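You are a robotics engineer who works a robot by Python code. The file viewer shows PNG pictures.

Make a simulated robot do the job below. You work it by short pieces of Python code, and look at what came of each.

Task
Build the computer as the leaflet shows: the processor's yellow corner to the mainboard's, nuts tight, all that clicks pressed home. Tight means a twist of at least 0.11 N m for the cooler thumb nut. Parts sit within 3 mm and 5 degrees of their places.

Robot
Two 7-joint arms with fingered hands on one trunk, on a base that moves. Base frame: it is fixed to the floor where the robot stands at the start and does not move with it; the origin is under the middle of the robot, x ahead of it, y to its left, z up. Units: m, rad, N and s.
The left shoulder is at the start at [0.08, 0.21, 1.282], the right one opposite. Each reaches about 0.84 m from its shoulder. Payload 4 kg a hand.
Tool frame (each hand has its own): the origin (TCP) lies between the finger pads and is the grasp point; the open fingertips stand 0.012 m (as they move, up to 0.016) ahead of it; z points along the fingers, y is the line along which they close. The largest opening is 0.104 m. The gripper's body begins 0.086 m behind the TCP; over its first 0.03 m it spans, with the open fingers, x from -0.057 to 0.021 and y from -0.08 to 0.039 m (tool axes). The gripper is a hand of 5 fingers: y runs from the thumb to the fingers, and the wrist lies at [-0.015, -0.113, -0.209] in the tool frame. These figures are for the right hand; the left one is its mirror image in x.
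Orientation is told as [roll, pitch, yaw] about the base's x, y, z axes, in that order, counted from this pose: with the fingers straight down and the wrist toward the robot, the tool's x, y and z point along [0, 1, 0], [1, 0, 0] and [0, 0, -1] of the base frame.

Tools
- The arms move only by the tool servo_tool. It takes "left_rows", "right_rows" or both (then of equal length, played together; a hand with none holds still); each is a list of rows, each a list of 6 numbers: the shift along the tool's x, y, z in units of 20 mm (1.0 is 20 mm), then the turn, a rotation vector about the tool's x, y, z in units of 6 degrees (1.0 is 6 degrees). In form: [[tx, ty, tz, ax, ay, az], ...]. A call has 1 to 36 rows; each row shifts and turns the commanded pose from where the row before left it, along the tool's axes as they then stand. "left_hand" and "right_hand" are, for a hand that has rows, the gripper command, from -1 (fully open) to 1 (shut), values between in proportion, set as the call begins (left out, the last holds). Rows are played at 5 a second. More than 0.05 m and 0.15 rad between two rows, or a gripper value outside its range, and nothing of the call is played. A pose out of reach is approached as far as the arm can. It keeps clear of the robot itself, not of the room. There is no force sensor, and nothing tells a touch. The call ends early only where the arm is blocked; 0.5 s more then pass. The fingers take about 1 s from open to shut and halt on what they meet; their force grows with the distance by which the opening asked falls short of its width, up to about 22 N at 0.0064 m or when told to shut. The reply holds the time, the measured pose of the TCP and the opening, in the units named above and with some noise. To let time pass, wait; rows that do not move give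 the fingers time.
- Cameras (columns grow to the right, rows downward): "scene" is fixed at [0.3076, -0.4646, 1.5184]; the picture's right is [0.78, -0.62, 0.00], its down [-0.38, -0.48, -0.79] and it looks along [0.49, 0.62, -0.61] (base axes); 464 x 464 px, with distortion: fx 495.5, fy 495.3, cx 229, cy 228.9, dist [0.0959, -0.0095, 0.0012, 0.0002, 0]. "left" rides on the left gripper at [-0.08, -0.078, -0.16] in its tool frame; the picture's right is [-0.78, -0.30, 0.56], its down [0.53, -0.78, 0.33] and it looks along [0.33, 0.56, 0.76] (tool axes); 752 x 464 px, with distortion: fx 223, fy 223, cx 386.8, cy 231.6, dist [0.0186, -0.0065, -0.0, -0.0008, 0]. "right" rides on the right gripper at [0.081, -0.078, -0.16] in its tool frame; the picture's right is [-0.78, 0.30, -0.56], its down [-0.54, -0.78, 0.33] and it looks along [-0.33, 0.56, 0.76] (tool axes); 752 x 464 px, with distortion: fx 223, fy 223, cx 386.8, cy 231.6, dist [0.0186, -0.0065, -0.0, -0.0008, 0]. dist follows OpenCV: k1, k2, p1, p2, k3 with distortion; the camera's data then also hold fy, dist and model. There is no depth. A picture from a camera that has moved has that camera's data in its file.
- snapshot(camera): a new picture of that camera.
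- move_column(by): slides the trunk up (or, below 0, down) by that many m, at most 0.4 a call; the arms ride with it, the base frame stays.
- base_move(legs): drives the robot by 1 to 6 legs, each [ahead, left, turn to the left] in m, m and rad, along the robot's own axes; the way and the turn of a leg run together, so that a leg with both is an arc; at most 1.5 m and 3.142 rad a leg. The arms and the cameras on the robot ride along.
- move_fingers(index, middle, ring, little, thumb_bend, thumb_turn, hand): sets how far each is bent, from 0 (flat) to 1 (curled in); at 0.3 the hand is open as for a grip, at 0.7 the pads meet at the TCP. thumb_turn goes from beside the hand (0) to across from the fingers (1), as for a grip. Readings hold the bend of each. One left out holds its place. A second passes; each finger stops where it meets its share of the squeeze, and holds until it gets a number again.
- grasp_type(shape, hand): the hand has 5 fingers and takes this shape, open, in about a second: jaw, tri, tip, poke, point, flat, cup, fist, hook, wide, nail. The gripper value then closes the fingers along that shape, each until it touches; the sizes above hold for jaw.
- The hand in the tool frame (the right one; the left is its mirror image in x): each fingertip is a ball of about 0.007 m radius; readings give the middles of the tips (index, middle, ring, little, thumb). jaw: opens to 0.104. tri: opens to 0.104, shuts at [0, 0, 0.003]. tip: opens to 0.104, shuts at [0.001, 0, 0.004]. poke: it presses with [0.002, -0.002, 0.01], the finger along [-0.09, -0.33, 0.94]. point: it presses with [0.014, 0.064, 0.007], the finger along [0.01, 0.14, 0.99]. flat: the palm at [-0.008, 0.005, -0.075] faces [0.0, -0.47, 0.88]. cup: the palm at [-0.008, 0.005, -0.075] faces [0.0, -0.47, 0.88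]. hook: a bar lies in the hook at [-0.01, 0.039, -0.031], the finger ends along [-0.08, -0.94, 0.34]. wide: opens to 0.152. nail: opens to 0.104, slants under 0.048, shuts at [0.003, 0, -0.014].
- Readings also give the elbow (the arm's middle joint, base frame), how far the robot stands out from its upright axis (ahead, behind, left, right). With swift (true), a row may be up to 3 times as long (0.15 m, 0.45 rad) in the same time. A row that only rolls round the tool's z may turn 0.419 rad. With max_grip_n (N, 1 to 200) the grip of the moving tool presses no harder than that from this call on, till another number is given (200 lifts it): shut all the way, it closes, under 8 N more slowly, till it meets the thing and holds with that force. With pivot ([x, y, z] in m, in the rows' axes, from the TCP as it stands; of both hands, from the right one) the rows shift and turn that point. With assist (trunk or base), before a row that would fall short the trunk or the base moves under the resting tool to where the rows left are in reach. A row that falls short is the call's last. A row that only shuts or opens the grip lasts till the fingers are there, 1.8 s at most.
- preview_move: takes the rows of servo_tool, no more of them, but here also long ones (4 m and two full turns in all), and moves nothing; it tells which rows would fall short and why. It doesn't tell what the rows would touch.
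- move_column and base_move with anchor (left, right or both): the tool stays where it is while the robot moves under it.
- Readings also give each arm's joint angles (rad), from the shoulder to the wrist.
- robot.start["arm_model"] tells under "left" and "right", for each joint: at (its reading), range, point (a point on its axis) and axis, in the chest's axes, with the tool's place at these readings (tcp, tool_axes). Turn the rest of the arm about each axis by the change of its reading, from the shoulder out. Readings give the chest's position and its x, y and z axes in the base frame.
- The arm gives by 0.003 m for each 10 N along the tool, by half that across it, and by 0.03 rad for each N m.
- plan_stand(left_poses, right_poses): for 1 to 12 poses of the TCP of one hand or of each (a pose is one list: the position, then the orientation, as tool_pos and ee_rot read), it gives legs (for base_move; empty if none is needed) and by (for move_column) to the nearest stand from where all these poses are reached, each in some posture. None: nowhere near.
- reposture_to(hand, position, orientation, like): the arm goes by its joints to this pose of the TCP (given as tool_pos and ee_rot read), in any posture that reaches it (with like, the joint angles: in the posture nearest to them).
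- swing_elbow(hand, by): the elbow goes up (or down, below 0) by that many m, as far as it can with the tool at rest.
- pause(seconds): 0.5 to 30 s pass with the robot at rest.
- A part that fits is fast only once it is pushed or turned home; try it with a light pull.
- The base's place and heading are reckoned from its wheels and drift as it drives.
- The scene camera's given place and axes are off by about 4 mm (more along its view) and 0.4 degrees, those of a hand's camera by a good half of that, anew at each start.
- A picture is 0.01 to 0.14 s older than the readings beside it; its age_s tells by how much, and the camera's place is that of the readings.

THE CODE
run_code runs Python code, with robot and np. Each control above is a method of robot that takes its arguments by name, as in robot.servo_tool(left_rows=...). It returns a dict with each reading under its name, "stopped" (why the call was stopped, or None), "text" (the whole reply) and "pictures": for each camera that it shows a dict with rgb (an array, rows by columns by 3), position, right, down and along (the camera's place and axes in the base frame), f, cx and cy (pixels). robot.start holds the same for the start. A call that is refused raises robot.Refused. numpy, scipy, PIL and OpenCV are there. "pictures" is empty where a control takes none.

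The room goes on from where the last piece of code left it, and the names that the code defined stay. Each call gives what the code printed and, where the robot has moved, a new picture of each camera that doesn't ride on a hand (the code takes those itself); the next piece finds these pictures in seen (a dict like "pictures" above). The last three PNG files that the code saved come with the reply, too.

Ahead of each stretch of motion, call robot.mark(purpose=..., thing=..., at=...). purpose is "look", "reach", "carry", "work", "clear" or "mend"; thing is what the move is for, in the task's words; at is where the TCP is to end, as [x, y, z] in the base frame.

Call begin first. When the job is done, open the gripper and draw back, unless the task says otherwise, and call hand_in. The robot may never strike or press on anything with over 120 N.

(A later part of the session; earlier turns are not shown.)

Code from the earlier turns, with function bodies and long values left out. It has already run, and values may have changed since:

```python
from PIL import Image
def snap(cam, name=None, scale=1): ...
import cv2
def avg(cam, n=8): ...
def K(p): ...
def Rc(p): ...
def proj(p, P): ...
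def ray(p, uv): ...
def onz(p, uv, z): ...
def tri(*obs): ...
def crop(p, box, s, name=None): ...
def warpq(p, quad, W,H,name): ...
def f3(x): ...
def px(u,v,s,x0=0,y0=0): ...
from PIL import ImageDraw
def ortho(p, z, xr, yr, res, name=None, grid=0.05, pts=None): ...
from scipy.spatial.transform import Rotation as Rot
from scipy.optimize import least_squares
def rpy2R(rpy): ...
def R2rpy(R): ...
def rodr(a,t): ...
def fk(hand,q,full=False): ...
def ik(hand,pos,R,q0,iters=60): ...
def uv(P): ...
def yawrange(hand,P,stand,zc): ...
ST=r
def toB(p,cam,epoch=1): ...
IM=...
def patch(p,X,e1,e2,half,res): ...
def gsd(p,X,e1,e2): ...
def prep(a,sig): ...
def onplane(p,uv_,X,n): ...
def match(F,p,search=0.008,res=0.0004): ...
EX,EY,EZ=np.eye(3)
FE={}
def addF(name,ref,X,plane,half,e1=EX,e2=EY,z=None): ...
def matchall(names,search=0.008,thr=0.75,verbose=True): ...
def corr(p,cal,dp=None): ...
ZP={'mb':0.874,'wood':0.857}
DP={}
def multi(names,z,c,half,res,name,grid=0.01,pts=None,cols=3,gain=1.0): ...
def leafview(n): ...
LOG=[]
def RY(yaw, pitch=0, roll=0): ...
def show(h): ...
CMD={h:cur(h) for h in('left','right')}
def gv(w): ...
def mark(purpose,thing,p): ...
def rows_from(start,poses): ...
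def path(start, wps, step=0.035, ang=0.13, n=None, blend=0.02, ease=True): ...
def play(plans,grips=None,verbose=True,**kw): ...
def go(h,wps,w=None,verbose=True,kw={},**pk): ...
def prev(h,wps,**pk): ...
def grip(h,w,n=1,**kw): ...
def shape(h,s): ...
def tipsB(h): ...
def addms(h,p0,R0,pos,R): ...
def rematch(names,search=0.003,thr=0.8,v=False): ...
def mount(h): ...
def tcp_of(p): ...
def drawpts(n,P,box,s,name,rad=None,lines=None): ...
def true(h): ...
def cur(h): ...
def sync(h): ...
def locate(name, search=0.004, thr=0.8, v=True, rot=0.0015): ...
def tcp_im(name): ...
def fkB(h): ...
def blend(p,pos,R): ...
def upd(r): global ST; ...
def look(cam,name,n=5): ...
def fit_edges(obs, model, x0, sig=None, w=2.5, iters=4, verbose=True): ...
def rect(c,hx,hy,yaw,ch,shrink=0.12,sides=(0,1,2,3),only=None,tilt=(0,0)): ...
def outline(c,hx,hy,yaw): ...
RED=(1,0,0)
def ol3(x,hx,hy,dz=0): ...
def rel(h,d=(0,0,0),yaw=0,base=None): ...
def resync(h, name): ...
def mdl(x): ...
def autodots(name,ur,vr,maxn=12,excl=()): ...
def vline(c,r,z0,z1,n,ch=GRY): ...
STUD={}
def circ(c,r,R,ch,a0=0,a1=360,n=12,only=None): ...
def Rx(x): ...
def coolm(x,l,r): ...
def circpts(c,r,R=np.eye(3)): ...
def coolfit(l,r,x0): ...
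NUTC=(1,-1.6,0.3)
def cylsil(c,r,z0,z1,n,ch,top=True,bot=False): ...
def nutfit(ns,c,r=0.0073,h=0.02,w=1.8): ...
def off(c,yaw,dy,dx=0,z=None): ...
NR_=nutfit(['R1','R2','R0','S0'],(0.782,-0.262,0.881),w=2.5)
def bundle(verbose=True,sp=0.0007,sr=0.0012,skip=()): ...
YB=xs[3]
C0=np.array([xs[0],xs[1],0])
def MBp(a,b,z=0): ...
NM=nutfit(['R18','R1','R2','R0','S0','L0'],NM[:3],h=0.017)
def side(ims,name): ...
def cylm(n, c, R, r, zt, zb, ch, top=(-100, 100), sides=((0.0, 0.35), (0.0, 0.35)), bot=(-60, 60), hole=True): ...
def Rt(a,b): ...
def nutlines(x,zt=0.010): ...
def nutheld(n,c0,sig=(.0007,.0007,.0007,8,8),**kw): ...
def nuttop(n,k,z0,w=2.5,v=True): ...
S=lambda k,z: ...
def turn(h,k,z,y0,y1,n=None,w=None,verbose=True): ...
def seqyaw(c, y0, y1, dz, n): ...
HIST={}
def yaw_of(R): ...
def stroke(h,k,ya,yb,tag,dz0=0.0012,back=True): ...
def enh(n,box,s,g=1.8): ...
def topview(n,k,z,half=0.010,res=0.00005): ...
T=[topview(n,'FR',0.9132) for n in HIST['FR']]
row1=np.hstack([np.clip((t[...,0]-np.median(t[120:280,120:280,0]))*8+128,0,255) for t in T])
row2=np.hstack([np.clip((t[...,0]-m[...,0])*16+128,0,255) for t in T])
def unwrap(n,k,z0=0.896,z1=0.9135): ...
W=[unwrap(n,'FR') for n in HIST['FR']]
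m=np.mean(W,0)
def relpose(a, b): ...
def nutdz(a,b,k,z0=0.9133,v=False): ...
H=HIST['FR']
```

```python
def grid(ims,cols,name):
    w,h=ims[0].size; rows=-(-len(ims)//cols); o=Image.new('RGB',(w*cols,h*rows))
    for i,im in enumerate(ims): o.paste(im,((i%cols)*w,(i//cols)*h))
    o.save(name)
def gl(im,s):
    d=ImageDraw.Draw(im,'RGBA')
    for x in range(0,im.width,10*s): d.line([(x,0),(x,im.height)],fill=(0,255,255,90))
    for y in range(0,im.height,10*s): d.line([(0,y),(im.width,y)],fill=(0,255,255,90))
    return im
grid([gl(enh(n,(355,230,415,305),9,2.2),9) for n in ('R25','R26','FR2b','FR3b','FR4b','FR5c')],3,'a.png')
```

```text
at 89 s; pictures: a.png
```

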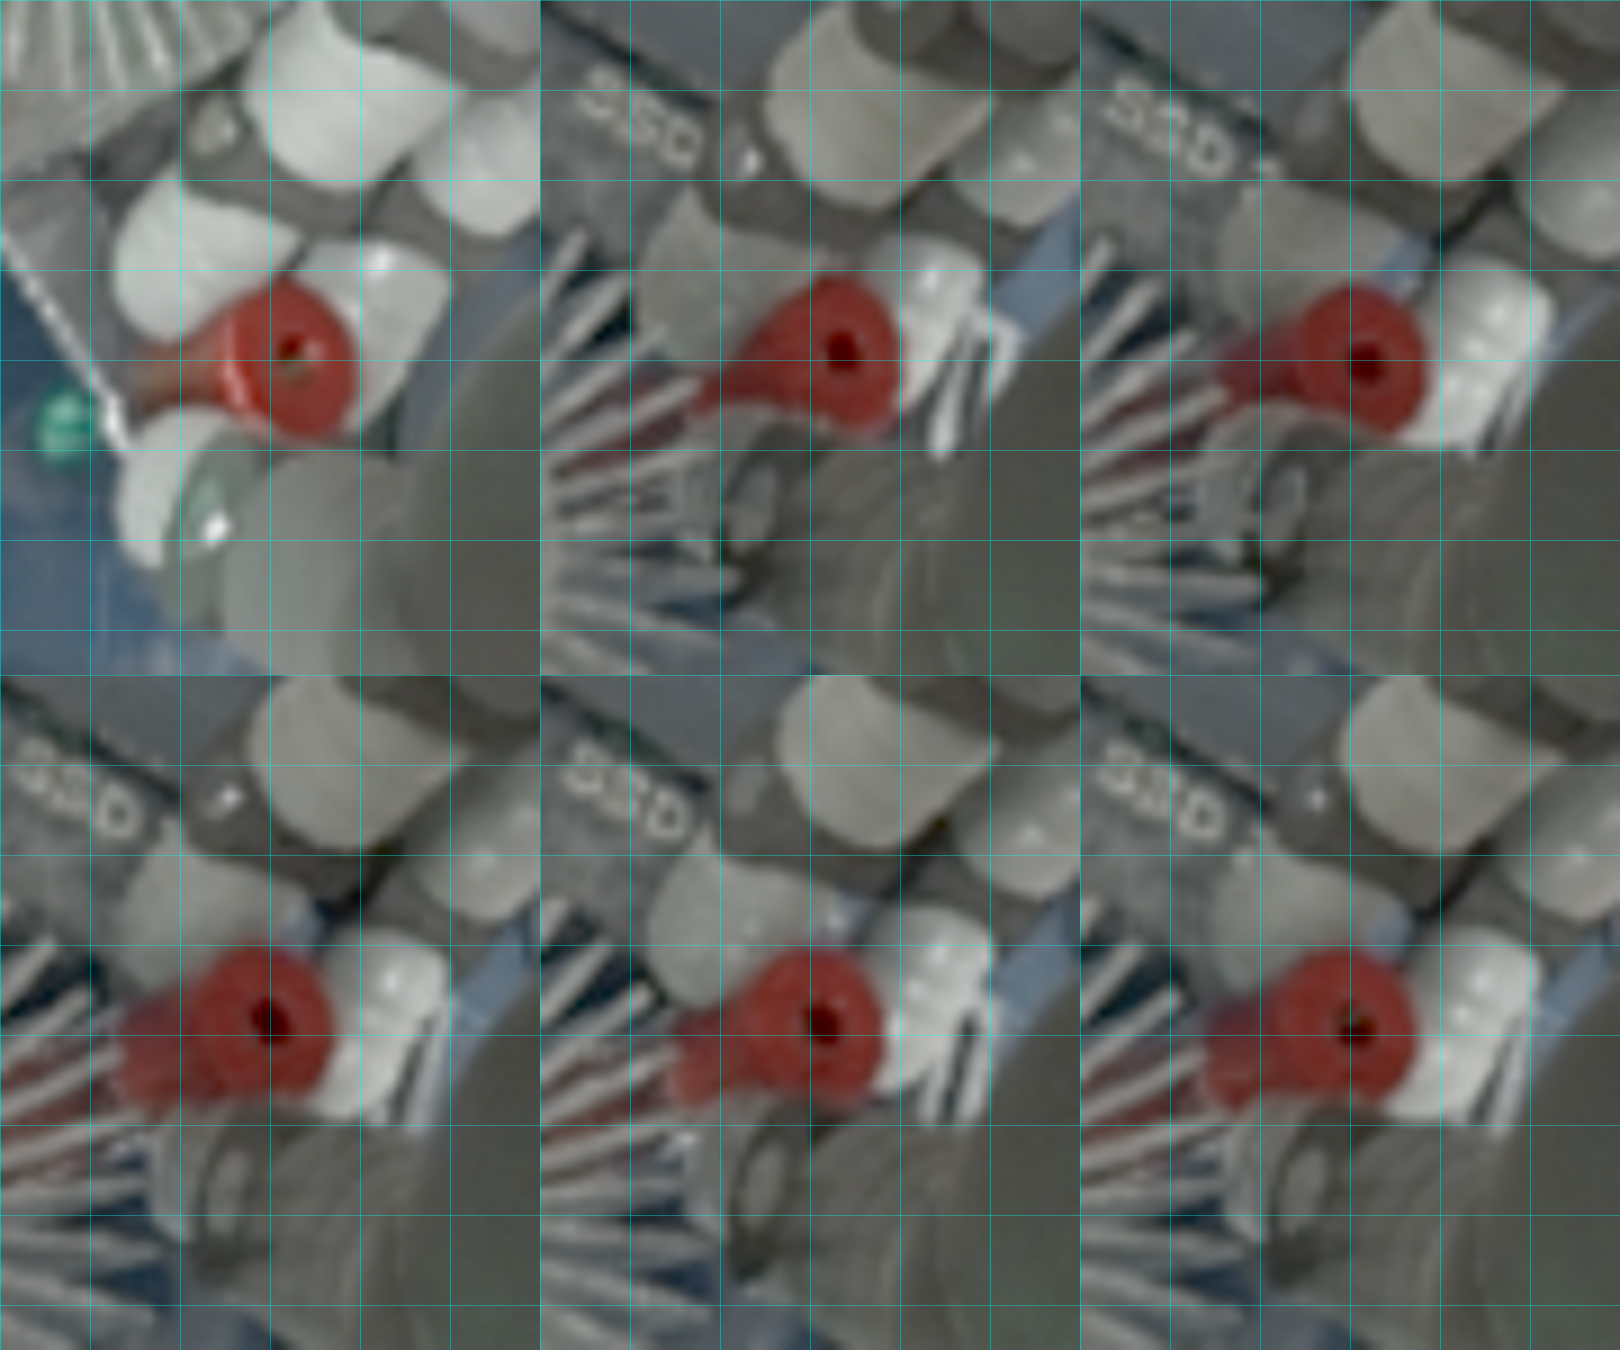

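```python
stroke('right','FR',76,-2,'FR6')
H=HIST['FR']
M=np.array([[nutdz(a,b,'FR') for b in H] for a in H]); print(M); A=(M-M.T)/2; print((A-A[:,:1]).mean(0))
```

```text
FR6 open  top 0.91278 pos [-0.1 -1.1  0.6] yaw err 0.44
FR6 shut  pos [-2.2 -1.1  0.3] yaw err -0.16 [[10.7, 9.0, 3.6], [-10.1, 3.5, 1.0], [-1.2, -10.2, 2.7]] 0.0036 93.4
[[ 0.   -0.14 -0.18 -0.41 -0.83]
 [ 0.19  0.   -0.06 -0.31 -0.44]
 [ 0.27  0.49 -0.   -0.23 -0.49]
 [ 0.42  0.31  0.41  0.   -0.35]
 [ 0.92  0.53  0.44  0.32 -0.  ]]
[ 0.    -0.155 -0.279 -0.478 -0.768]
at 93 s; pictures: scene
```

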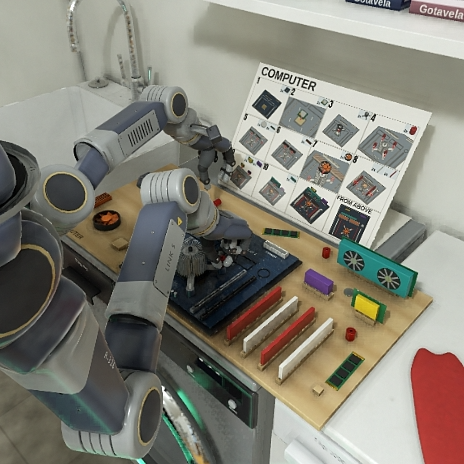

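```python
def heights(k):
    H=HIST[k]; M=np.array([[nutdz(a,b,k) if a!=b else 0 for b in H] for a in H]); A=(M-M.T)/2; h=(A-A[:,:1]).mean(0); print(k,'heights',np.round(h,2)); return h
stroke('right','FR',76,-2,'FR7')
stroke('right','FR',76,-2,'FR8')
h=heights('FR')
```

```text
FR7 open  top 0.91281 pos [-0.1 -0.5  0.3] yaw err 0.19
FR7 shut  pos [-0.1 -2.1  0.5] yaw err 0.18 [[8.7, 9.9, 3.2], [-9.3, 4.6, 2.0], [-3.2, -10.1, 1.8]] 0.0049 98.8
FR8 open  top 0.91276 pos [ 0.4 -0.5  0. ] yaw err 0.47
FR8 shut  pos [ 0.5 -1.4  0.5] yaw err -0.07 [[8.9, 7.7, 4.4], [-7.5, 8.0, 3.1], [0.0, -11.9, 1.8]] 0.0059 104.1
FR heights [ 0.   -0.13 -0.26 -0.42 -0.73 -0.44 -0.65]
at 104 s; pictures: scene
```

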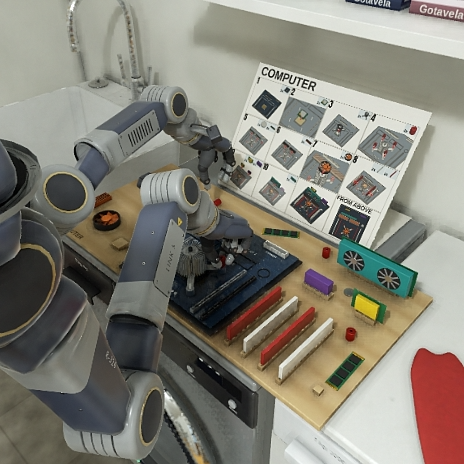

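```python
from scipy.ndimage import map_coordinates, spline_filter
def handmask(p):
    m=np.zeros(p['rgb'].shape[:2],np.uint8)
    poly=np.array([[366,246],[372,232],[395,205],[425,185],[470,180],[520,210],[752,270],[752,464],[500,464],[450,350],[400,340],[380,322],[360,305],[360,284],[385,280],[400,270],[385,258]])
    if p['cam']=='left': poly=poly*[-1,1]+[773.6,0]
    cv2.fillPoly(m,[poly.astype(np.int32)],1); return cv2.dilate(m,np.ones((7,7)))>0
def scene_depth(p,w):
    # 3D point per pixel from a rough model: mainboard, cooler top, arms; nan elsewhere
    X=onz(p,w,ZP['mb']); Rm=Rot.from_euler('z',-YB,degrees=True).as_matrix(); loc=lambda X:(X-C0)@Rm.T
    L=loc(X); ok=(L[:,0]>-0.068)&(L[:,0]<0.168)&(np.abs(L[:,1])<0.12)
    X8=onz(p,w,ZP['mb']+0.008); L8=loc(X8); sl=(np.abs(np.abs(L8[:,1])-0.073)<0.006)|(np.abs(np.abs(L8[:,1])-0.098)<0.006); sl&=(np.abs(L8[:,0])<0.072); X[sl]=X8[sl]
    Xa=onz(p,w,0.8927); La=loc(Xa); arm=(np.abs(np.abs(La[:,0])-np.abs(La[:,1]))<0.012)&(np.hypot(La[:,0],La[:,1])<0.066); X[arm]=Xa[arm]
    for z in np.arange(0.893,0.9326,0.003):
        Lz=loc(onz(p,w,z)); ok&=~(np.hypot(Lz[:,0],Lz[:,1])<0.030)
        if z<0.918: ok&=~(np.hypot(np.abs(Lz[:,0])-0.04,np.abs(Lz[:,1])-0.04)<0.0085)|(z<0.897)
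    Xt=onz(p,w,0.9327); Lt=loc(Xt); top=np.hypot(Lt[:,0],Lt[:,1])<0.018; X[top]=Xt[top]; ok|=top
    return X,ok
def hp(p):
    if 'hp' not in p:
        g=np.log(p['rgb'].mean(2)+12).astype(np.float32); p['hp']=spline_filter(cv2.GaussianBlur(g,(0,0),0.9)-cv2.GaussianBlur(g,(0,0),3.0))
        c=((p['rgb'][...,0]-p['rgb'][...,1])/(p['rgb'].sum(2)/3+25)).astype(np.float32); p['ch']=spline_filter(cv2.GaussianBlur(c,(0,0),0.7))
    return p
def smp(a,w): return map_coordinates(a,[w[:,1],w[:,0]],order=3,prefilter=False,mode='nearest')
def gn(f,x,steps,it=8,scale=None):
    x=np.array(x,float)
    for i in range(it):
        r=f(x); J=np.stack([(f(x+np.eye(len(x))[j]*steps[j])-r)/steps[j] for j in range(len(x))],1)
        s=scale or 2.0*np.median(np.abs(r))+1e-9; w=1/(1+(r/s)**2)
        x=x-np.linalg.solve(J.T@(J*w[:,None]),J.T@(w*r))
    return x
def dense(a,b,c):
    pa,pb=hp(IM[a]),hp(IM[b]); cc=proj(pa,c)[0]
    yy,xx=np.mgrid[2:462,2:750]; gy,gx=np.gradient(pa['hp']); g=np.hypot(gx,gy)[2:462,2:750]
    m=(np.hypot(xx-cc[0],yy-cc[1])<130)&~handmask(pa)[2:462,2:750]&(g>0.012)
    w=np.c_[xx[m],yy[m]].astype(float); X,ok=scene_depth(pa,w); X=X[ok]; w=w[ok]; ta=smp(pa['hp'],w)
    def cam(d):
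        q=dict(pb); Rd=Rot.from_rotvec(d[3:]).as_matrix(); q['position']=c+Rd@(pb['position']-c)+d[:3]; q['right'],q['down'],q['along']=Rc(pb)@Rd.T; return q
    d=gn(lambda d:smp(pb['hp'],proj(cam(d),X))-ta,np.zeros(6),[2e-5]*3+[1e-4]*3,8)
    return cam(d)
def nutdz(a,b,k,z0=0.9133,full=False):
    c=S(k,z0); qb=dense(a,b,c); pa=IM[a]
    cc=proj(pa,S(k,z0-0.007))[0]; yy,xx=np.mgrid[int(cc[1])-22:int(cc[1])+22,int(cc[0])-22:int(cc[0])+22]; w=np.c_[xx.ravel(),yy.ravel()].astype(float)
    ta=smp(pa['ch'],w); keep=cv2.dilate((ta.reshape(44,44)>0.25).astype(np.uint8),np.ones((5,5))).ravel()>0; w=w[keep]; ta=ta[keep]
    X=onz(pa,w,z0-0.004); t=np.cross(c-pa['position'],EZ); t/=np.linalg.norm(t)
    x=gn(lambda d:smp(qb['ch'],proj(qb,X+EZ*d[0]+t*d[1]))*d[2]-ta,[0,0,1],[2e-5,2e-5,1e-3],6,0.05)
    return (np.round(x[:2]*1e3,2)) if full else x[0]*1e3
H=HIST['FR']
for a in (H[0],H[3],H[-1]): print(a,np.array([nutdz(a,b,'FR',full=True) for b in H]).T)
```

```text
FR2a [[-0.   -0.15 -0.24 -0.32 -0.61 -0.56 -0.77]
 [ 0.    0.02  0.    0.01 -0.06 -0.    0.02]]
FR5a [[ 0.32  0.19  0.13 -0.   -0.21 -0.18 -0.42]
 [-0.01  0.01 -0.    0.   -0.06 -0.02  0.03]]
FR8a [[ 0.78  0.62  0.53  0.43  0.13  0.21 -0.  ]
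 [-0.02 -0.01 -0.04 -0.02 -0.07 -0.04  0.  ]]
at 104 s; pictures: none, as the robot has not moved
```

```python
def orbit(h,k,psi,turns=1.0,z=0.9095,rad=0.0125,wide=0.08,per=12):
    R=RY(psi); ey=R[:,1]; ex=R[:,0]; ty=-(wide/2+0.0074)
    c=S(k,z)-ey*ty   # TCP when the thumb's ball is on the stud's axis
    a0=np.radians(psi+180)
    P=lambda a,r:(c+r*np.array([np.cos(a),np.sin(a),0]),R)
    poses=path(CMD[h],[P(a0,0.0195)],n=3,ease=False)+[P(a0-0.2,rad+0.001)]
    n=int(round(turns*per)); poses+=[P(a0-0.2-2*np.pi*(i+1)/per,rad) for i in range(n)]
    a=a0-0.2-2*np.pi*n/per; poses+=[P(a-0.15,0.0195)]
    play({h:poses},{h:gv(wide)},verbose=False)
c=CMD['right']; play({'right':[c]+seqyaw(c,yaw_of(c[1]),45,0.0012,4)},{'right':gv(0.022)},verbose=False)
orbit('right','FR',45,1.0)
print(ST['right_fingertips'],ST['t'])
look('right','FRo',4); locate('FRo',v=False)
play({'right':path(CMD['right'],[(S('FR',0.9093),RY(45)),(S('FR',0.9093),RY(76))],n=8,blend=0,ease=False)},{'right':gv(0.022)})
look('right','FR9a',10); locate('FR9a',v=False); HIST['FR'].append('FR9a'); nuttop('FR9a','FR',0.912)
print([round(nutdz(a,'FR9a','FR'),2) for a in ('FR2a','FR5a','FR8a')])
side([enh('FRo',(300,220,420,360),5),enh('FR9a',(340,230,420,310),8)],'a.png')
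```

```text
[[0.009, 0.0468, 0.0042], [-0.0089, 0.0471, 0.0043], [-0.0243, -0.0075, -0.0562], [-0.0368, -0.0084, -0.0618], [0.0009, -0.0477, 0.0042]] 110.5
right pos [ 0.7427 -0.0057  0.9098] rpy [ 1.800e-01 -5.000e-02  7.619e+01] w 0.024 cmd-meas [ 0.2  0.1 -0.5] [-0.09 -0.17 -0.19] t 112.5
nut FR top [ 9.125e-01  1.000e-04 -2.000e-04]
[np.float64(-0.91), np.float64(-0.53), np.float64(-0.18)]
at 113 s; pictures: scene, a.png
```

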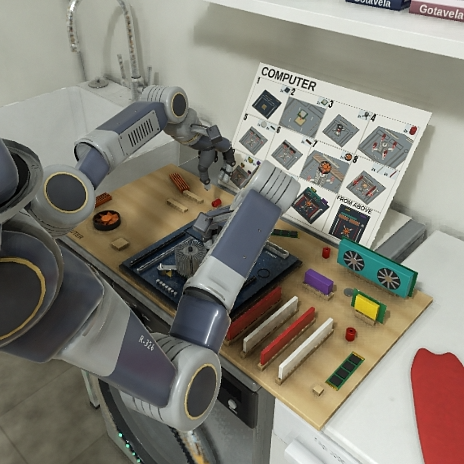

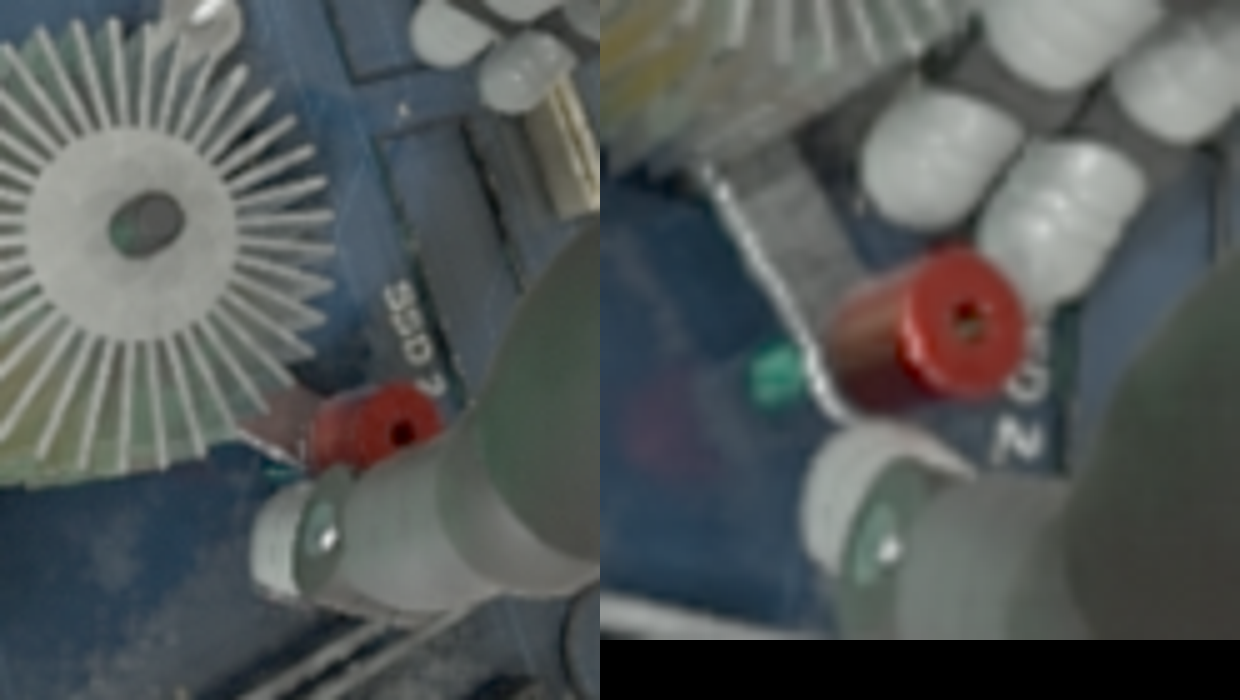

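```python
stroke('right','FR',76,-2,'FR9',back=False)
stroke('right','FR',76,-2,'FR10')
c=CMD['right']; play({'right':[c]+seqyaw(c,yaw_of(c[1]),76,0.0012,6)},{'right':gv(0.022)},verbose=False)
look('right','FR11a',10); locate('FR11a',v=False); HIST['FR'].append('FR11a')
def heights(k,refs=None):
    H=HIST[k]; refs=refs or [H[0],H[len(H)//2],H[-1]]
    M=np.array([[nutdz(a,b,k) if a!=b else 0 for b in H] for a in refs]); h=(M-M[:,:1]).mean(0); print(k,'heights',np.round(h,2),'abs',np.round([nuttop(n,k,0.913,v=False) for n in H],4)); return h
h=heights('FR')
```

```text
FR9 shut  pos [-1.3 -0.6  1. ] yaw err -0.04 [[7.7, 10.8, 3.7], [-9.9, 1.3, 0.9], [-0.3, -11.2, 1.5]] 0.0068 115.2
FR10 open  top 0.91222 pos [-0.5 -0.2  0.6] yaw err 0.44
FR10 shut  pos [-0.8  0.3  1.2] yaw err 0.32 [[9.0, 9.5, 3.8], [-8.9, 8.7, 4.1], [-0.2, -11.8, 2.5]] 0.0048 120.3
FR heights [ 0.   -0.17 -0.24 -0.36 -0.61 -0.57 -0.75 -0.91 -1.07 -1.25] abs [0.9133 0.9132 0.9131 0.9132 0.9128 0.9128 0.9127 0.9124 0.9123 0.9119]
at 123 s; pictures: scene
```

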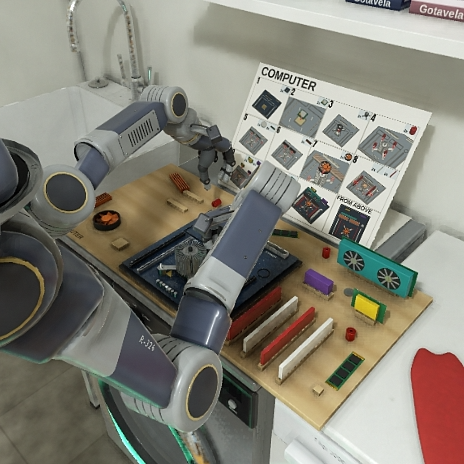

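```python
stroke('right','FR',76,-2,'FR11',back=False)
look('right','FR11c',6); locate('FR11c',v=False)
grip('right',0.022,verbose=False)
look('right','FR11d',6); locate('FR11d',v=False)
for n in ('R26','FR2b','FR3b','FR4b','FR5b','FR6b','FR7b','FR8b','FR9b','FR10b','FR11c'): print(n,relpose(n,'FR11d'))
```

```text
FR11 shut  pos [-0.2 -0.   0.4] yaw err -0.02 [[8.5, 8.3, 4.2], [-8.0, 9.2, 3.1], [-1.3, -12.7, 2.1]] 0.0061 125.3
R26 (array([ 1.69, -0.68,  0.49]), array([ 0.017, -0.135,  0.177]), 0.052)
FR2b (array([ 1.11, -0.56, -1.53]), array([-0.035,  0.059,  0.199]), 0.037)
FR3b (array([0.7 , 2.29, 0.24]), array([-0.101, -0.088,  0.272]), 0.079)
FR4b (array([ 1.52,  0.72, -0.38]), array([-0.279,  0.15 ,  0.031]), 0.048)
FR5b (array([ 1.15,  1.35, -0.5 ]), array([-0.152, -0.064,  0.035]), 0.059)
FR6b (array([ 3.02,  1.04, -0.4 ]), array([-0.188, -0.488,  0.225]), 0.069)
FR7b (array([ 0.92,  2.04, -0.59]), array([ 0.047, -0.093, -0.139]), 0.056)
FR8b (array([ 0.36,  1.35, -0.69]), array([-0.075,  0.285,  0.135]), 0.043)
FR9b (array([ 2.07,  0.62, -1.22]), array([-0.35 ,  0.072,  0.103]), 0.039)
FR10b (array([ 1.62, -0.35, -1.48]), array([-0.233, -0.002, -0.262]), 0.048)
FR11c (array([ 0.99, -0.01, -0.57]), array([-0.089,  0.323,  0.089]), 0.034)
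at 127 s; pictures: scene
```

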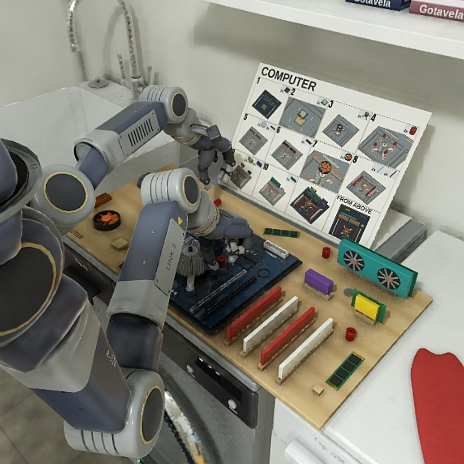

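```python
def back(h,k,ya,tag,dz0=0.0012,hold=True):
    c=CMD[h]; y0=yaw_of(c[1]); play({h:([c] if hold else [])+seqyaw(c,y0,ya,dz0,int(abs(ya-y0)/19)+2)},{h:gv(0.022)},verbose=False)
    n=tag+'a'; look(h,n,10); locate(n,v=False); HIST.setdefault(k,[]).append(n)
back('right','FR',76,'FR12',hold=False)
stroke('right','FR',76,-2,'FR12',back=False)
back('right','FR',76,'FR13')
h=heights('FR')
```

```text
FR12 shut  pos [-0.9 -1.2  0.5] yaw err -0.18 [[8.4, 10.6, 5.1], [-9.5, 5.9, 2.1], [-0.1, -10.0, 1.5]] 0.0042 130.7
FR heights [ 0.   -0.2  -0.28 -0.36 -0.64 -0.6  -0.78 -0.95 -1.08 -1.3  -1.39 -1.59] abs [0.9133 0.9132 0.9131 0.9132 0.9128 0.9128 0.9127 0.9124 0.9123 0.9119
 0.9119 0.9118]
at 133 s; pictures: scene
```

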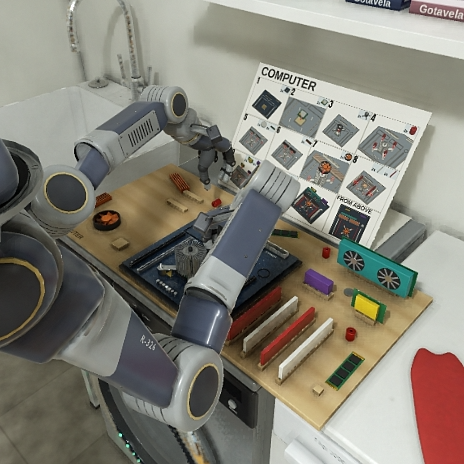

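```python
def legm(x,ns,k,a0,a1): return circ(np.r_[STUD[k][0]+x[1],STUD[k][1]+x[2],x[0]],x[3],np.eye(3),RED,a0,a1,12,ns)
for k,a0,a1,ns in (('FL',-60,150,['R26','FR2b','FR5d','FR11d','L18','R18','S18']),('NR',120,330,['FR2a','FR5a','FR13a','R26','FR11d','L15','S18','R18'])):
    print(k); fit_edges(ns,lambda x:legm(x,ns,k,a0,a1),[0.892,0,0,0.0076],[.002,.0005,.0005,.0003],w=1.5)
xx=nutfit(['R18','R19','R1','R2','R0','S0','L0','L12'],NM[:3],h=0.017)
def layfit(ns,x0):
    def m(x):
        R=Rot.from_euler('z',x[3],degrees=True).as_matrix()@Rot.from_euler('y',90,degrees=True).as_matrix(); c=np.array(x[:3]); E=[]
        for n in ns:
            d=R.T@(c-IM[n]['position'])
            if d[2]>0:
                E+=cylm(n,c,R,0.0073,x[4],-x[5],NUTC,top=None,sides=((0.1,0.9),(0.1,0.9)),bot=None,hole=False)
                a=np.degrees(np.arctan2(d[1],d[0]))
                E+=circ(c+R[:,2]*x[4],0.0073,R,NUTC,a+120,a+240,5,[n]); E=[e if len(e)<5 or not np.allclose(e[0],e[0]) else e for e in E]
        return E
    return m
multi(['L22','L18'],0.8682,(0.912,0.173),0.02,0.00005,'a.png',cols=2,gain=1.5,grid=0.005)
def handcaps(h,w,shape='tri'):
    yf=w/2+0.0072; yt=w/2+0.0079; C=[]
    def chain(pts,rs):
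        for (a,b,ra,rb) in zip(pts[:-1],pts[1:],rs[:-1],rs[1:]):
            for t in np.linspace(0,1,6): C.append(np.r_[np.array(a)*(1-t)+np.array(b)*t,ra*(1-t)+rb*t])
    fx=(0.009,-0.009) if shape=='tri' else (0.002,)
    for x in fx: chain([(x,yf,0.004),(x*1.03,yf+0.0055,-0.011),(x*1.1,0.0287+(yf-0.016)*0.77,-0.036),(x*1.1,0.025,-0.078)],[.0073,.0085,.0095,.012])
    chain([(0,-yt,0.0028),(0,-yt-0.0103+max(0,yt-0.0164)*0.17,-0.017),(0,-0.047-(yt-0.0164)*0.45,-0.047),(0,-0.035,-0.095)],[.008,.0095,.013,.019])
    for x,dz in ([(-0.026,0),(-0.040,-0.008)]+([] if shape=='tri' else [(-0.01,0)])):
        chain([(x,0.02,-0.078+dz),(x,0.018,-0.036+dz),(x,-0.005,-0.04+dz),(x,-0.006,-0.058+dz)],[.011,.0095,.0085,.0073])
    C=np.array(C)
    if h=='left': C[:,0]*=-1
    return C
def clear_cyl(P,r,c,rad,z0,z1):
    dr=np.hypot(P[:,0]-c[0],P[:,1]-c[1])-rad; dz=np.maximum(P[:,2]-z1,z0-P[:,2])
    return (np.where((dr>0)&(dz>0),np.hypot(dr,dz),np.maximum(dr,dz))-r).min()
def RL(h,psi,lean,pitch=0): return RY(psi,pitch,lean if h=='right' else -lean)
print(RL('right',0,25)[:,2])
for shp in ('tri','tip'):
  for lean in (0,15,25,35,45):
    ok=[]
    for psi in range(-60,150,2):
        R=RL('right',psi,lean); p=S('FR',0.9055)-R[:,2]*0.0035; C=handcaps('right',0.020,shp); P=p+C[:,:3]@R.T
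        if clear_cyl(P,C[:,3],C0,0.0283,0.885,0.9327)>0.001: ok.append(psi)
    print(shp,lean,ok[0],ok[-1],'lowest',f3((P[:,2]-C[:,3]).min()))
```

```text
FL
fit [ 8.916e-01  7.000e-04 -4.000e-04  7.600e-03] sd [0.0001 0.0001 0.     0.    ] n 162 rms 0.1692
NR
fit [ 8.912e-01 -1.000e-04  4.000e-04  7.700e-03] sd [0.0001 0.     0.     0.    ] n 192 rms 0.162
fit [ 0.7946 -0.1713  0.8815  0.0072  0.0171] sd [0.0001 0.     0.0001 0.0001 0.0003] n 191 rms 0.2019
[ 0.          0.42261826 -0.90630779]
tri 0 -2 76 lowest 0.8977
tri 15 -14 92 lowest 0.8954
tri 25 -20 100 lowest 0.8939
tri 35 -26 108 lowest 0.8926
tri 45 -30 114 lowest 0.8915
tip 0 -2 94 lowest 0.8977
tip 15 -14 108 lowest 0.8982
tip 25 -20 116 lowest 0.8981
tip 35 -26 120 lowest 0.8981
tip 45 -30 124 lowest 0.898
at 133 s; pictures: a.png
```

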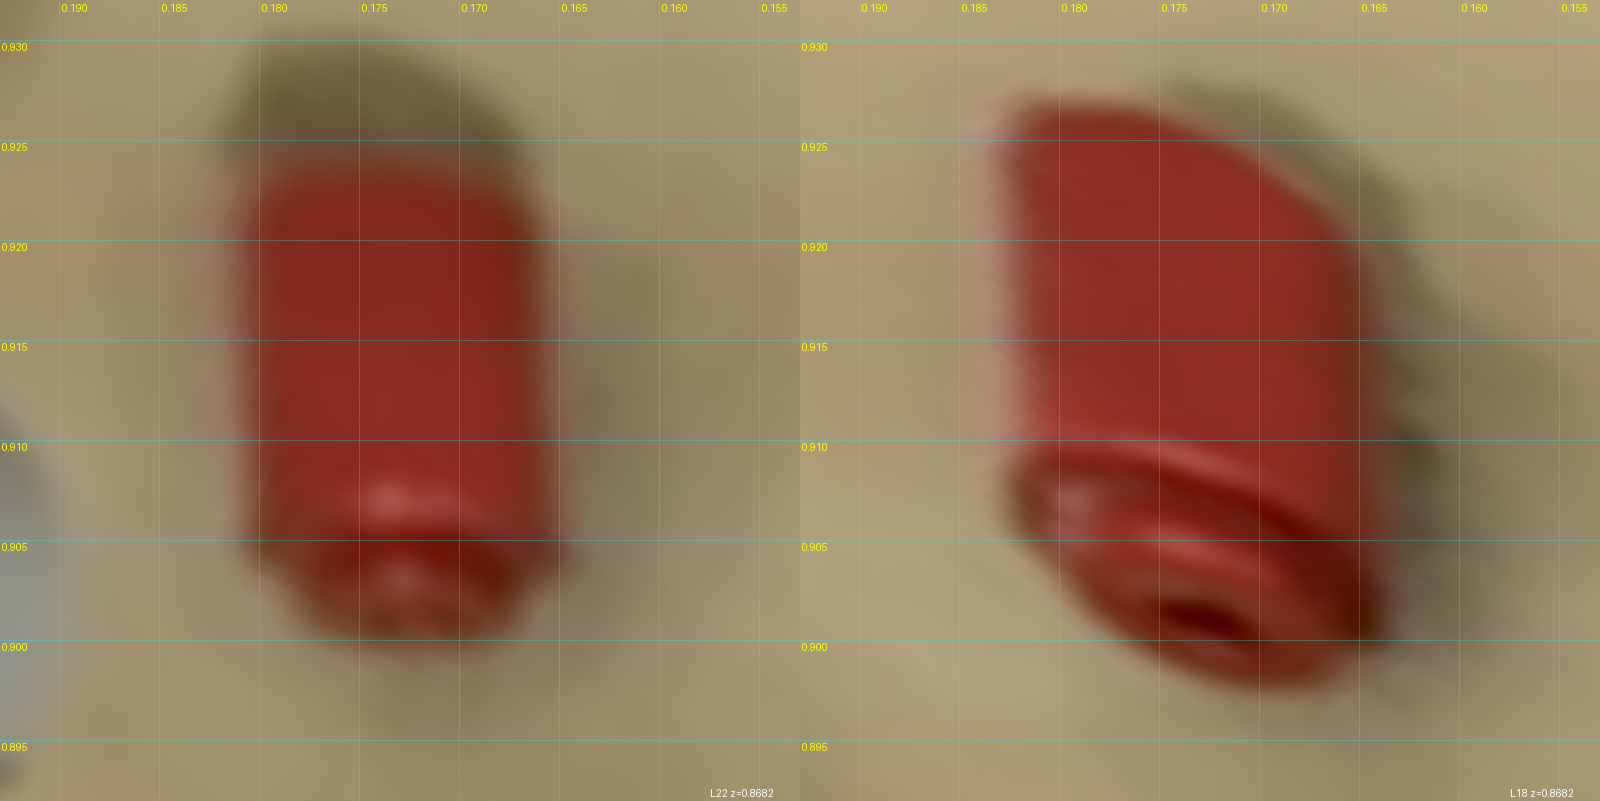

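```python
stroke('right','FR',76,-2,'FR13',back=False)
back('right','FR',76,'FR14')
stroke('right','FR',76,-2,'FR14',back=False)
back('right','FR',76,'FR15')
h=heights('FR',['FR8a','FR12a','FR15a'])
```

```text
FR13 shut  pos [-0.6  1.   0.7] yaw err 0.23 [[8.4, 9.0, 3.8], [-9.9, 7.9, 2.7], [-1.3, -10.4, 3.1]] 0.0038 135.7
FR14 shut  pos [-0.5 -0.3  0.2] yaw err 0.06 [[9.8, 8.4, 2.3], [-9.2, 7.2, 2.3], [-1.9, -11.1, 1.8]] 0.0066 140.7
FR heights [ 0.   -0.14 -0.24 -0.37 -0.57 -0.53 -0.74 -0.88 -1.04 -1.29 -1.33 -1.53
 -1.81 -1.94] abs [0.9133 0.9132 0.9131 0.9132 0.9128 0.9128 0.9127 0.9124 0.9123 0.9119
 0.9119 0.9118 0.9117 0.9113]
at 143 s; pictures: scene
```

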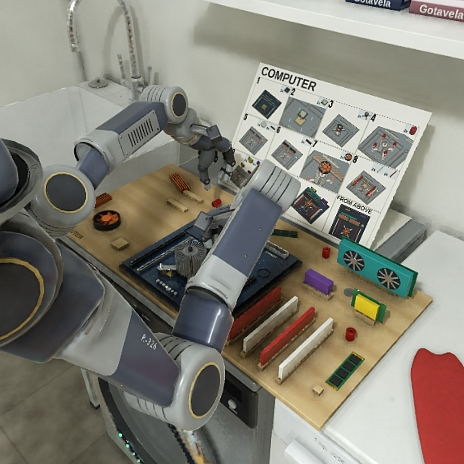

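```python
for i in (15,16):
    stroke('right','FR',76,-2,'FR%d'%i,back=False)
    back('right','FR',76,'FR%d'%(i+1))
HIST['FRall']=list(HIST['FR']); HIST['FR']=HIST['FR'][-8:]
h=heights('FR')
side([enh(n,(345,240,410,305),9) for n in ('FR2a','FR9a','FR17a')],'a.png')
```

```text
FR15 shut  pos [-1.8 -2.   0.3] yaw err -0.19 [[11.8, 10.1, 4.8], [-9.7, -0.1, 0.2], [-2.3, -9.2, 2.5]] 0.0037 146.1
FR16 shut  pos [-1.   0.9 -0. ] yaw err 0.33 [[9.8, 7.6, 2.9], [-10.5, 5.4, 1.6], [-4.5, -9.8, 1.5]] 0.0048 151.0
FR heights [ 0.   -0.21 -0.31 -0.51 -0.7  -0.88 -0.86 -1.19] abs [0.9123 0.9119 0.9119 0.9118 0.9117 0.9113 0.9114 0.9114]
at 153 s; pictures: scene, a.png
```

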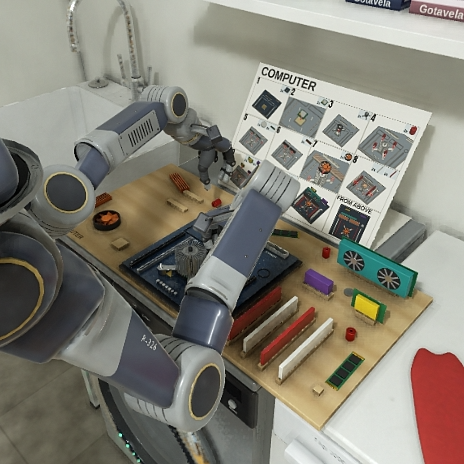

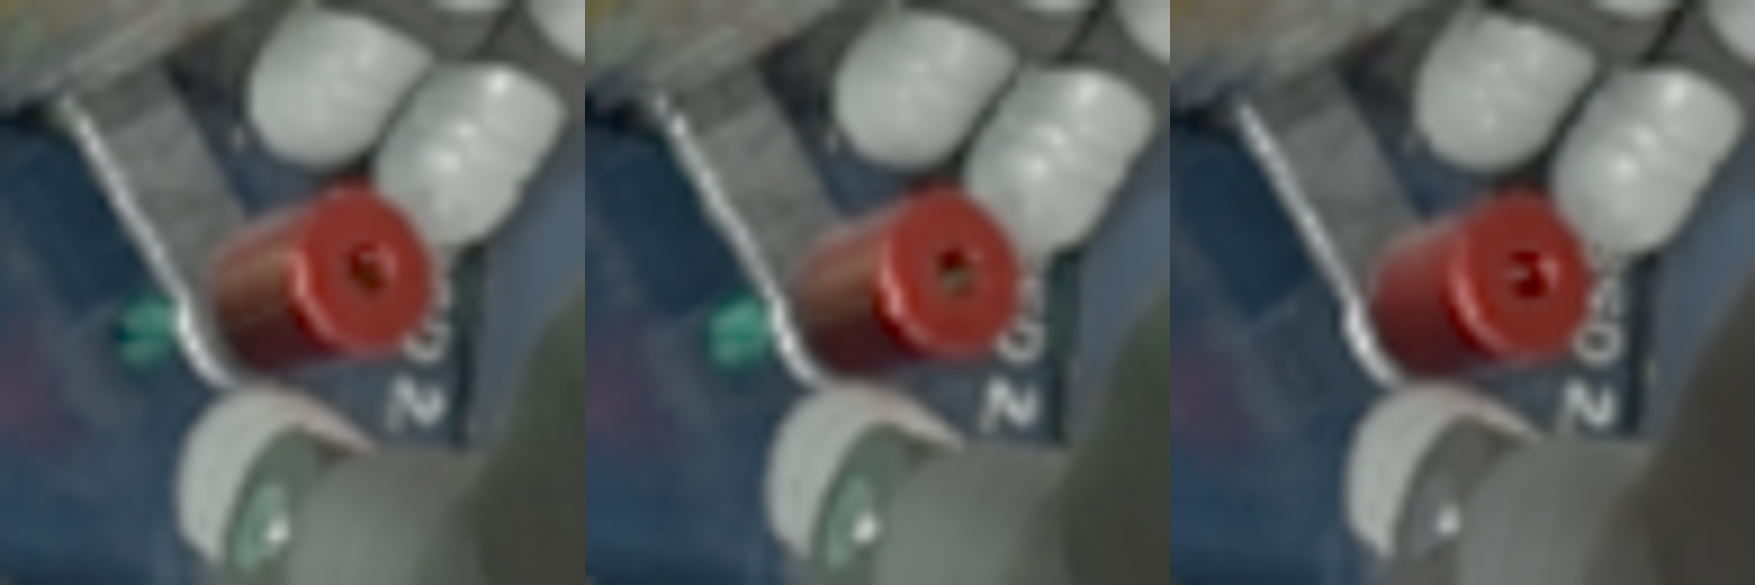

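```python
look('scene','S30',3)
side([crop(IM[n],(60,300,300,464),3) for n in('S18','S30')],'a.png')
print(ST['right_elbow'],ST['left_elbow'],ST['robot x, y, heading'],ST['chest position'])
side([enh(n,(345,240,410,305),6) for n in ('FR13a','FR14a','FR15a','FR16a','FR17a')],'b.png')
```

```text
[0.4821, -0.1399, 1.0215] [0.4878, 0.1763, 1.1045] [0.2242, 0.0626, 0.137] [0.2267, 0.0643, 1.282]
at 153 s; pictures: a.png, b.png
```

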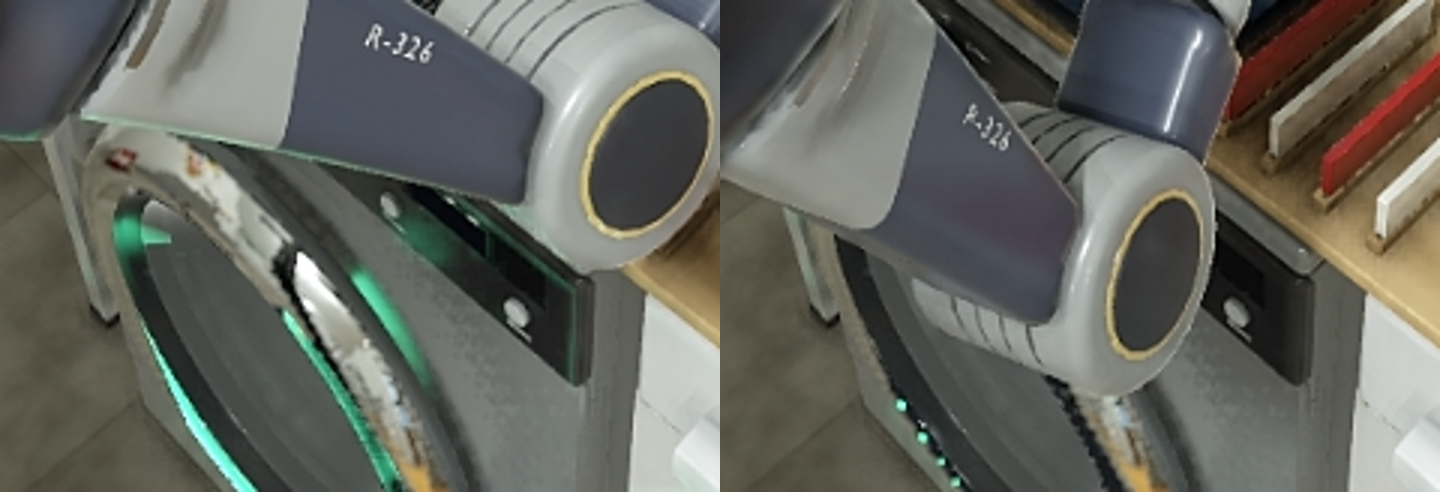

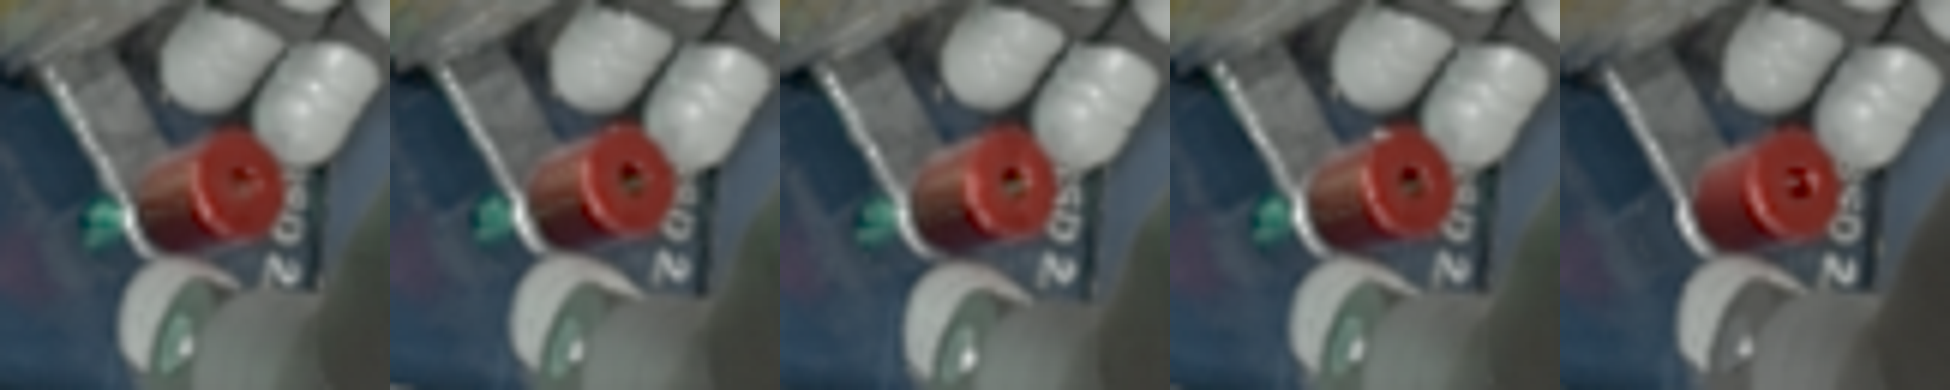

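```python
stroke('right','FR',76,-2,'FR17',back=False)
back('right','FR',76,'FR18')
h=heights('FR',['FR12a','FR16a','FR17a'])
print([round(nutdz(a,'FR18a','FR'),2) for a in ('FR15a','FR16a','FR17a')])
side([enh(n,(345,240,410,305),6) for n in ('FR14a','FR15a','FR16a','FR17a','FR18a')],'b.png')
```

```text
FR17 shut  pos [ 0.1 -0.3 -0.3] yaw err 0.33 [[9.1, 8.3, 4.2], [-11.2, 4.4, 0.6], [-8.2, -9.6, 1.2]] 0.0035 155.8
FR heights [ 0.   -0.23 -0.31 -0.49 -0.72 -0.92 -0.89 -1.18 -0.88] abs [0.9123 0.9119 0.9119 0.9118 0.9117 0.9113 0.9114 0.9114 0.9115]
[np.float64(-0.04), np.float64(0.04), np.float64(0.24)]
at 158 s; pictures: scene, b.png
```

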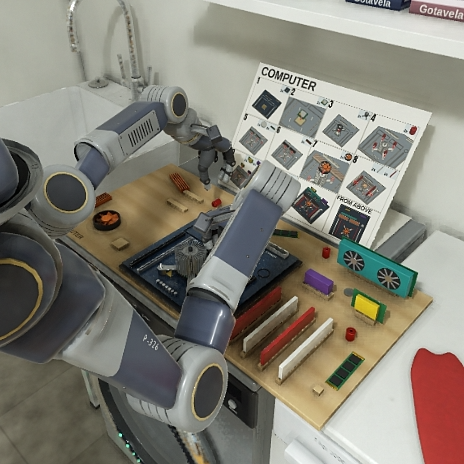

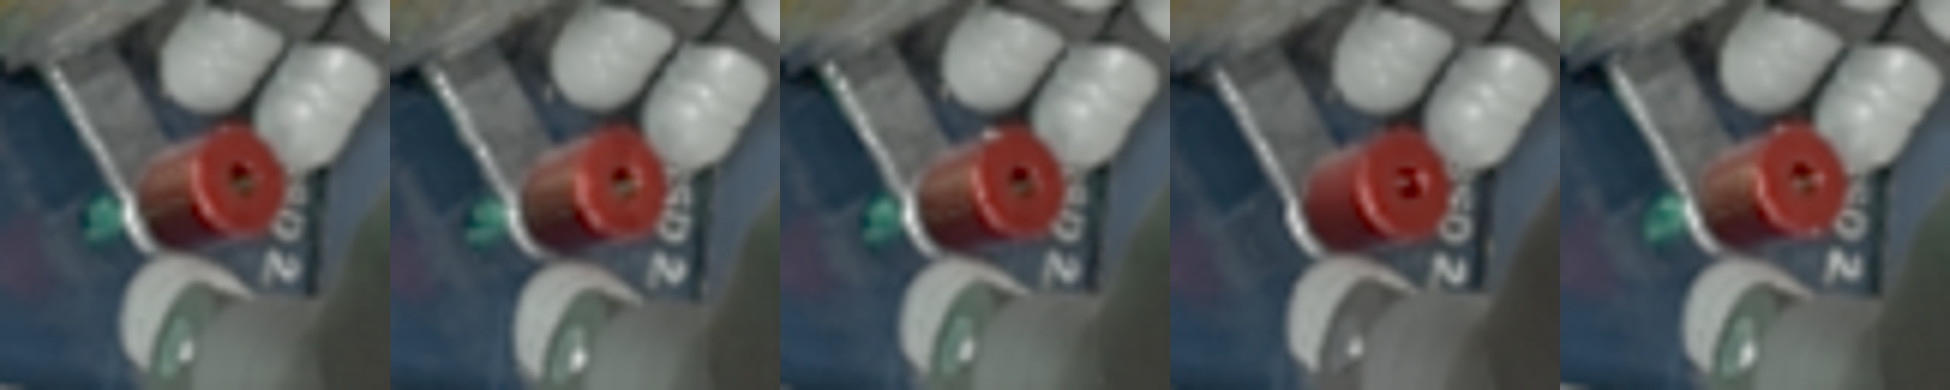

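```python
NR_=nutfit(['R18','R19','R1','R2','R0','S0','L12'],NR_[:3],h=0.017)
resync('right','FR18a')
mark('reach','cooler thumb nut',[NR_[0],NR_[1],0.875])
go('right',[(S('FR',0.945),RY(76)),((0.765,-0.12,0.955),RY(40)),(off(NR_,-10,0.0,z=0.935),RY(-10)),(off(NR_,-10,0.0,z=0.895),RY(-10))],w=0.027,blend=0.015)
look('right','R30'); p,R=locate('R30'); print(f3(p),np.degrees(R2rpy(R)))
x=nutfit(['R30','R18','S0'],NR_[:3],h=0.017)
crop(IM['R30'],(250,150,500,400),5,'a.png')
```

```text
fit [ 0.7817 -0.2625  0.8808  0.0075  0.0162] sd [0.0001 0.0001 0.0001 0.     0.0002] n 163 rms 0.2463
resync [-0.5 -1.2  0.2] [-0.07  0.15  0.46]
right pos [ 0.7802 -0.2619  0.8942] rpy [  0.54  -0.1  -10.42] w 0.0271 cmd-meas [ 1.5 -0.7  0.8] [-0.52  0.2   0.42] t 162.0
R30  power(0.93 0.4 0.1) d11(0.96 0.1 0.2) gfan1(0.94 0.1 -0.2) gfan2(0.93 0.0 -0.3)
R30 4 dp [ 0.4  0.4 -0.6 -1.2  0.1  0.9] rms 0.1537
[ 0.7806 -0.2616  0.8937] [  0.4769618   -0.11112789 -10.36982573]
fit [ 0.7817 -0.2625  0.8805  0.0076  0.0161] sd [0.0001 0.0001 0.0003 0.0001 0.0004] n 69 rms 0.212
at 162 s; pictures: scene, a.png
```

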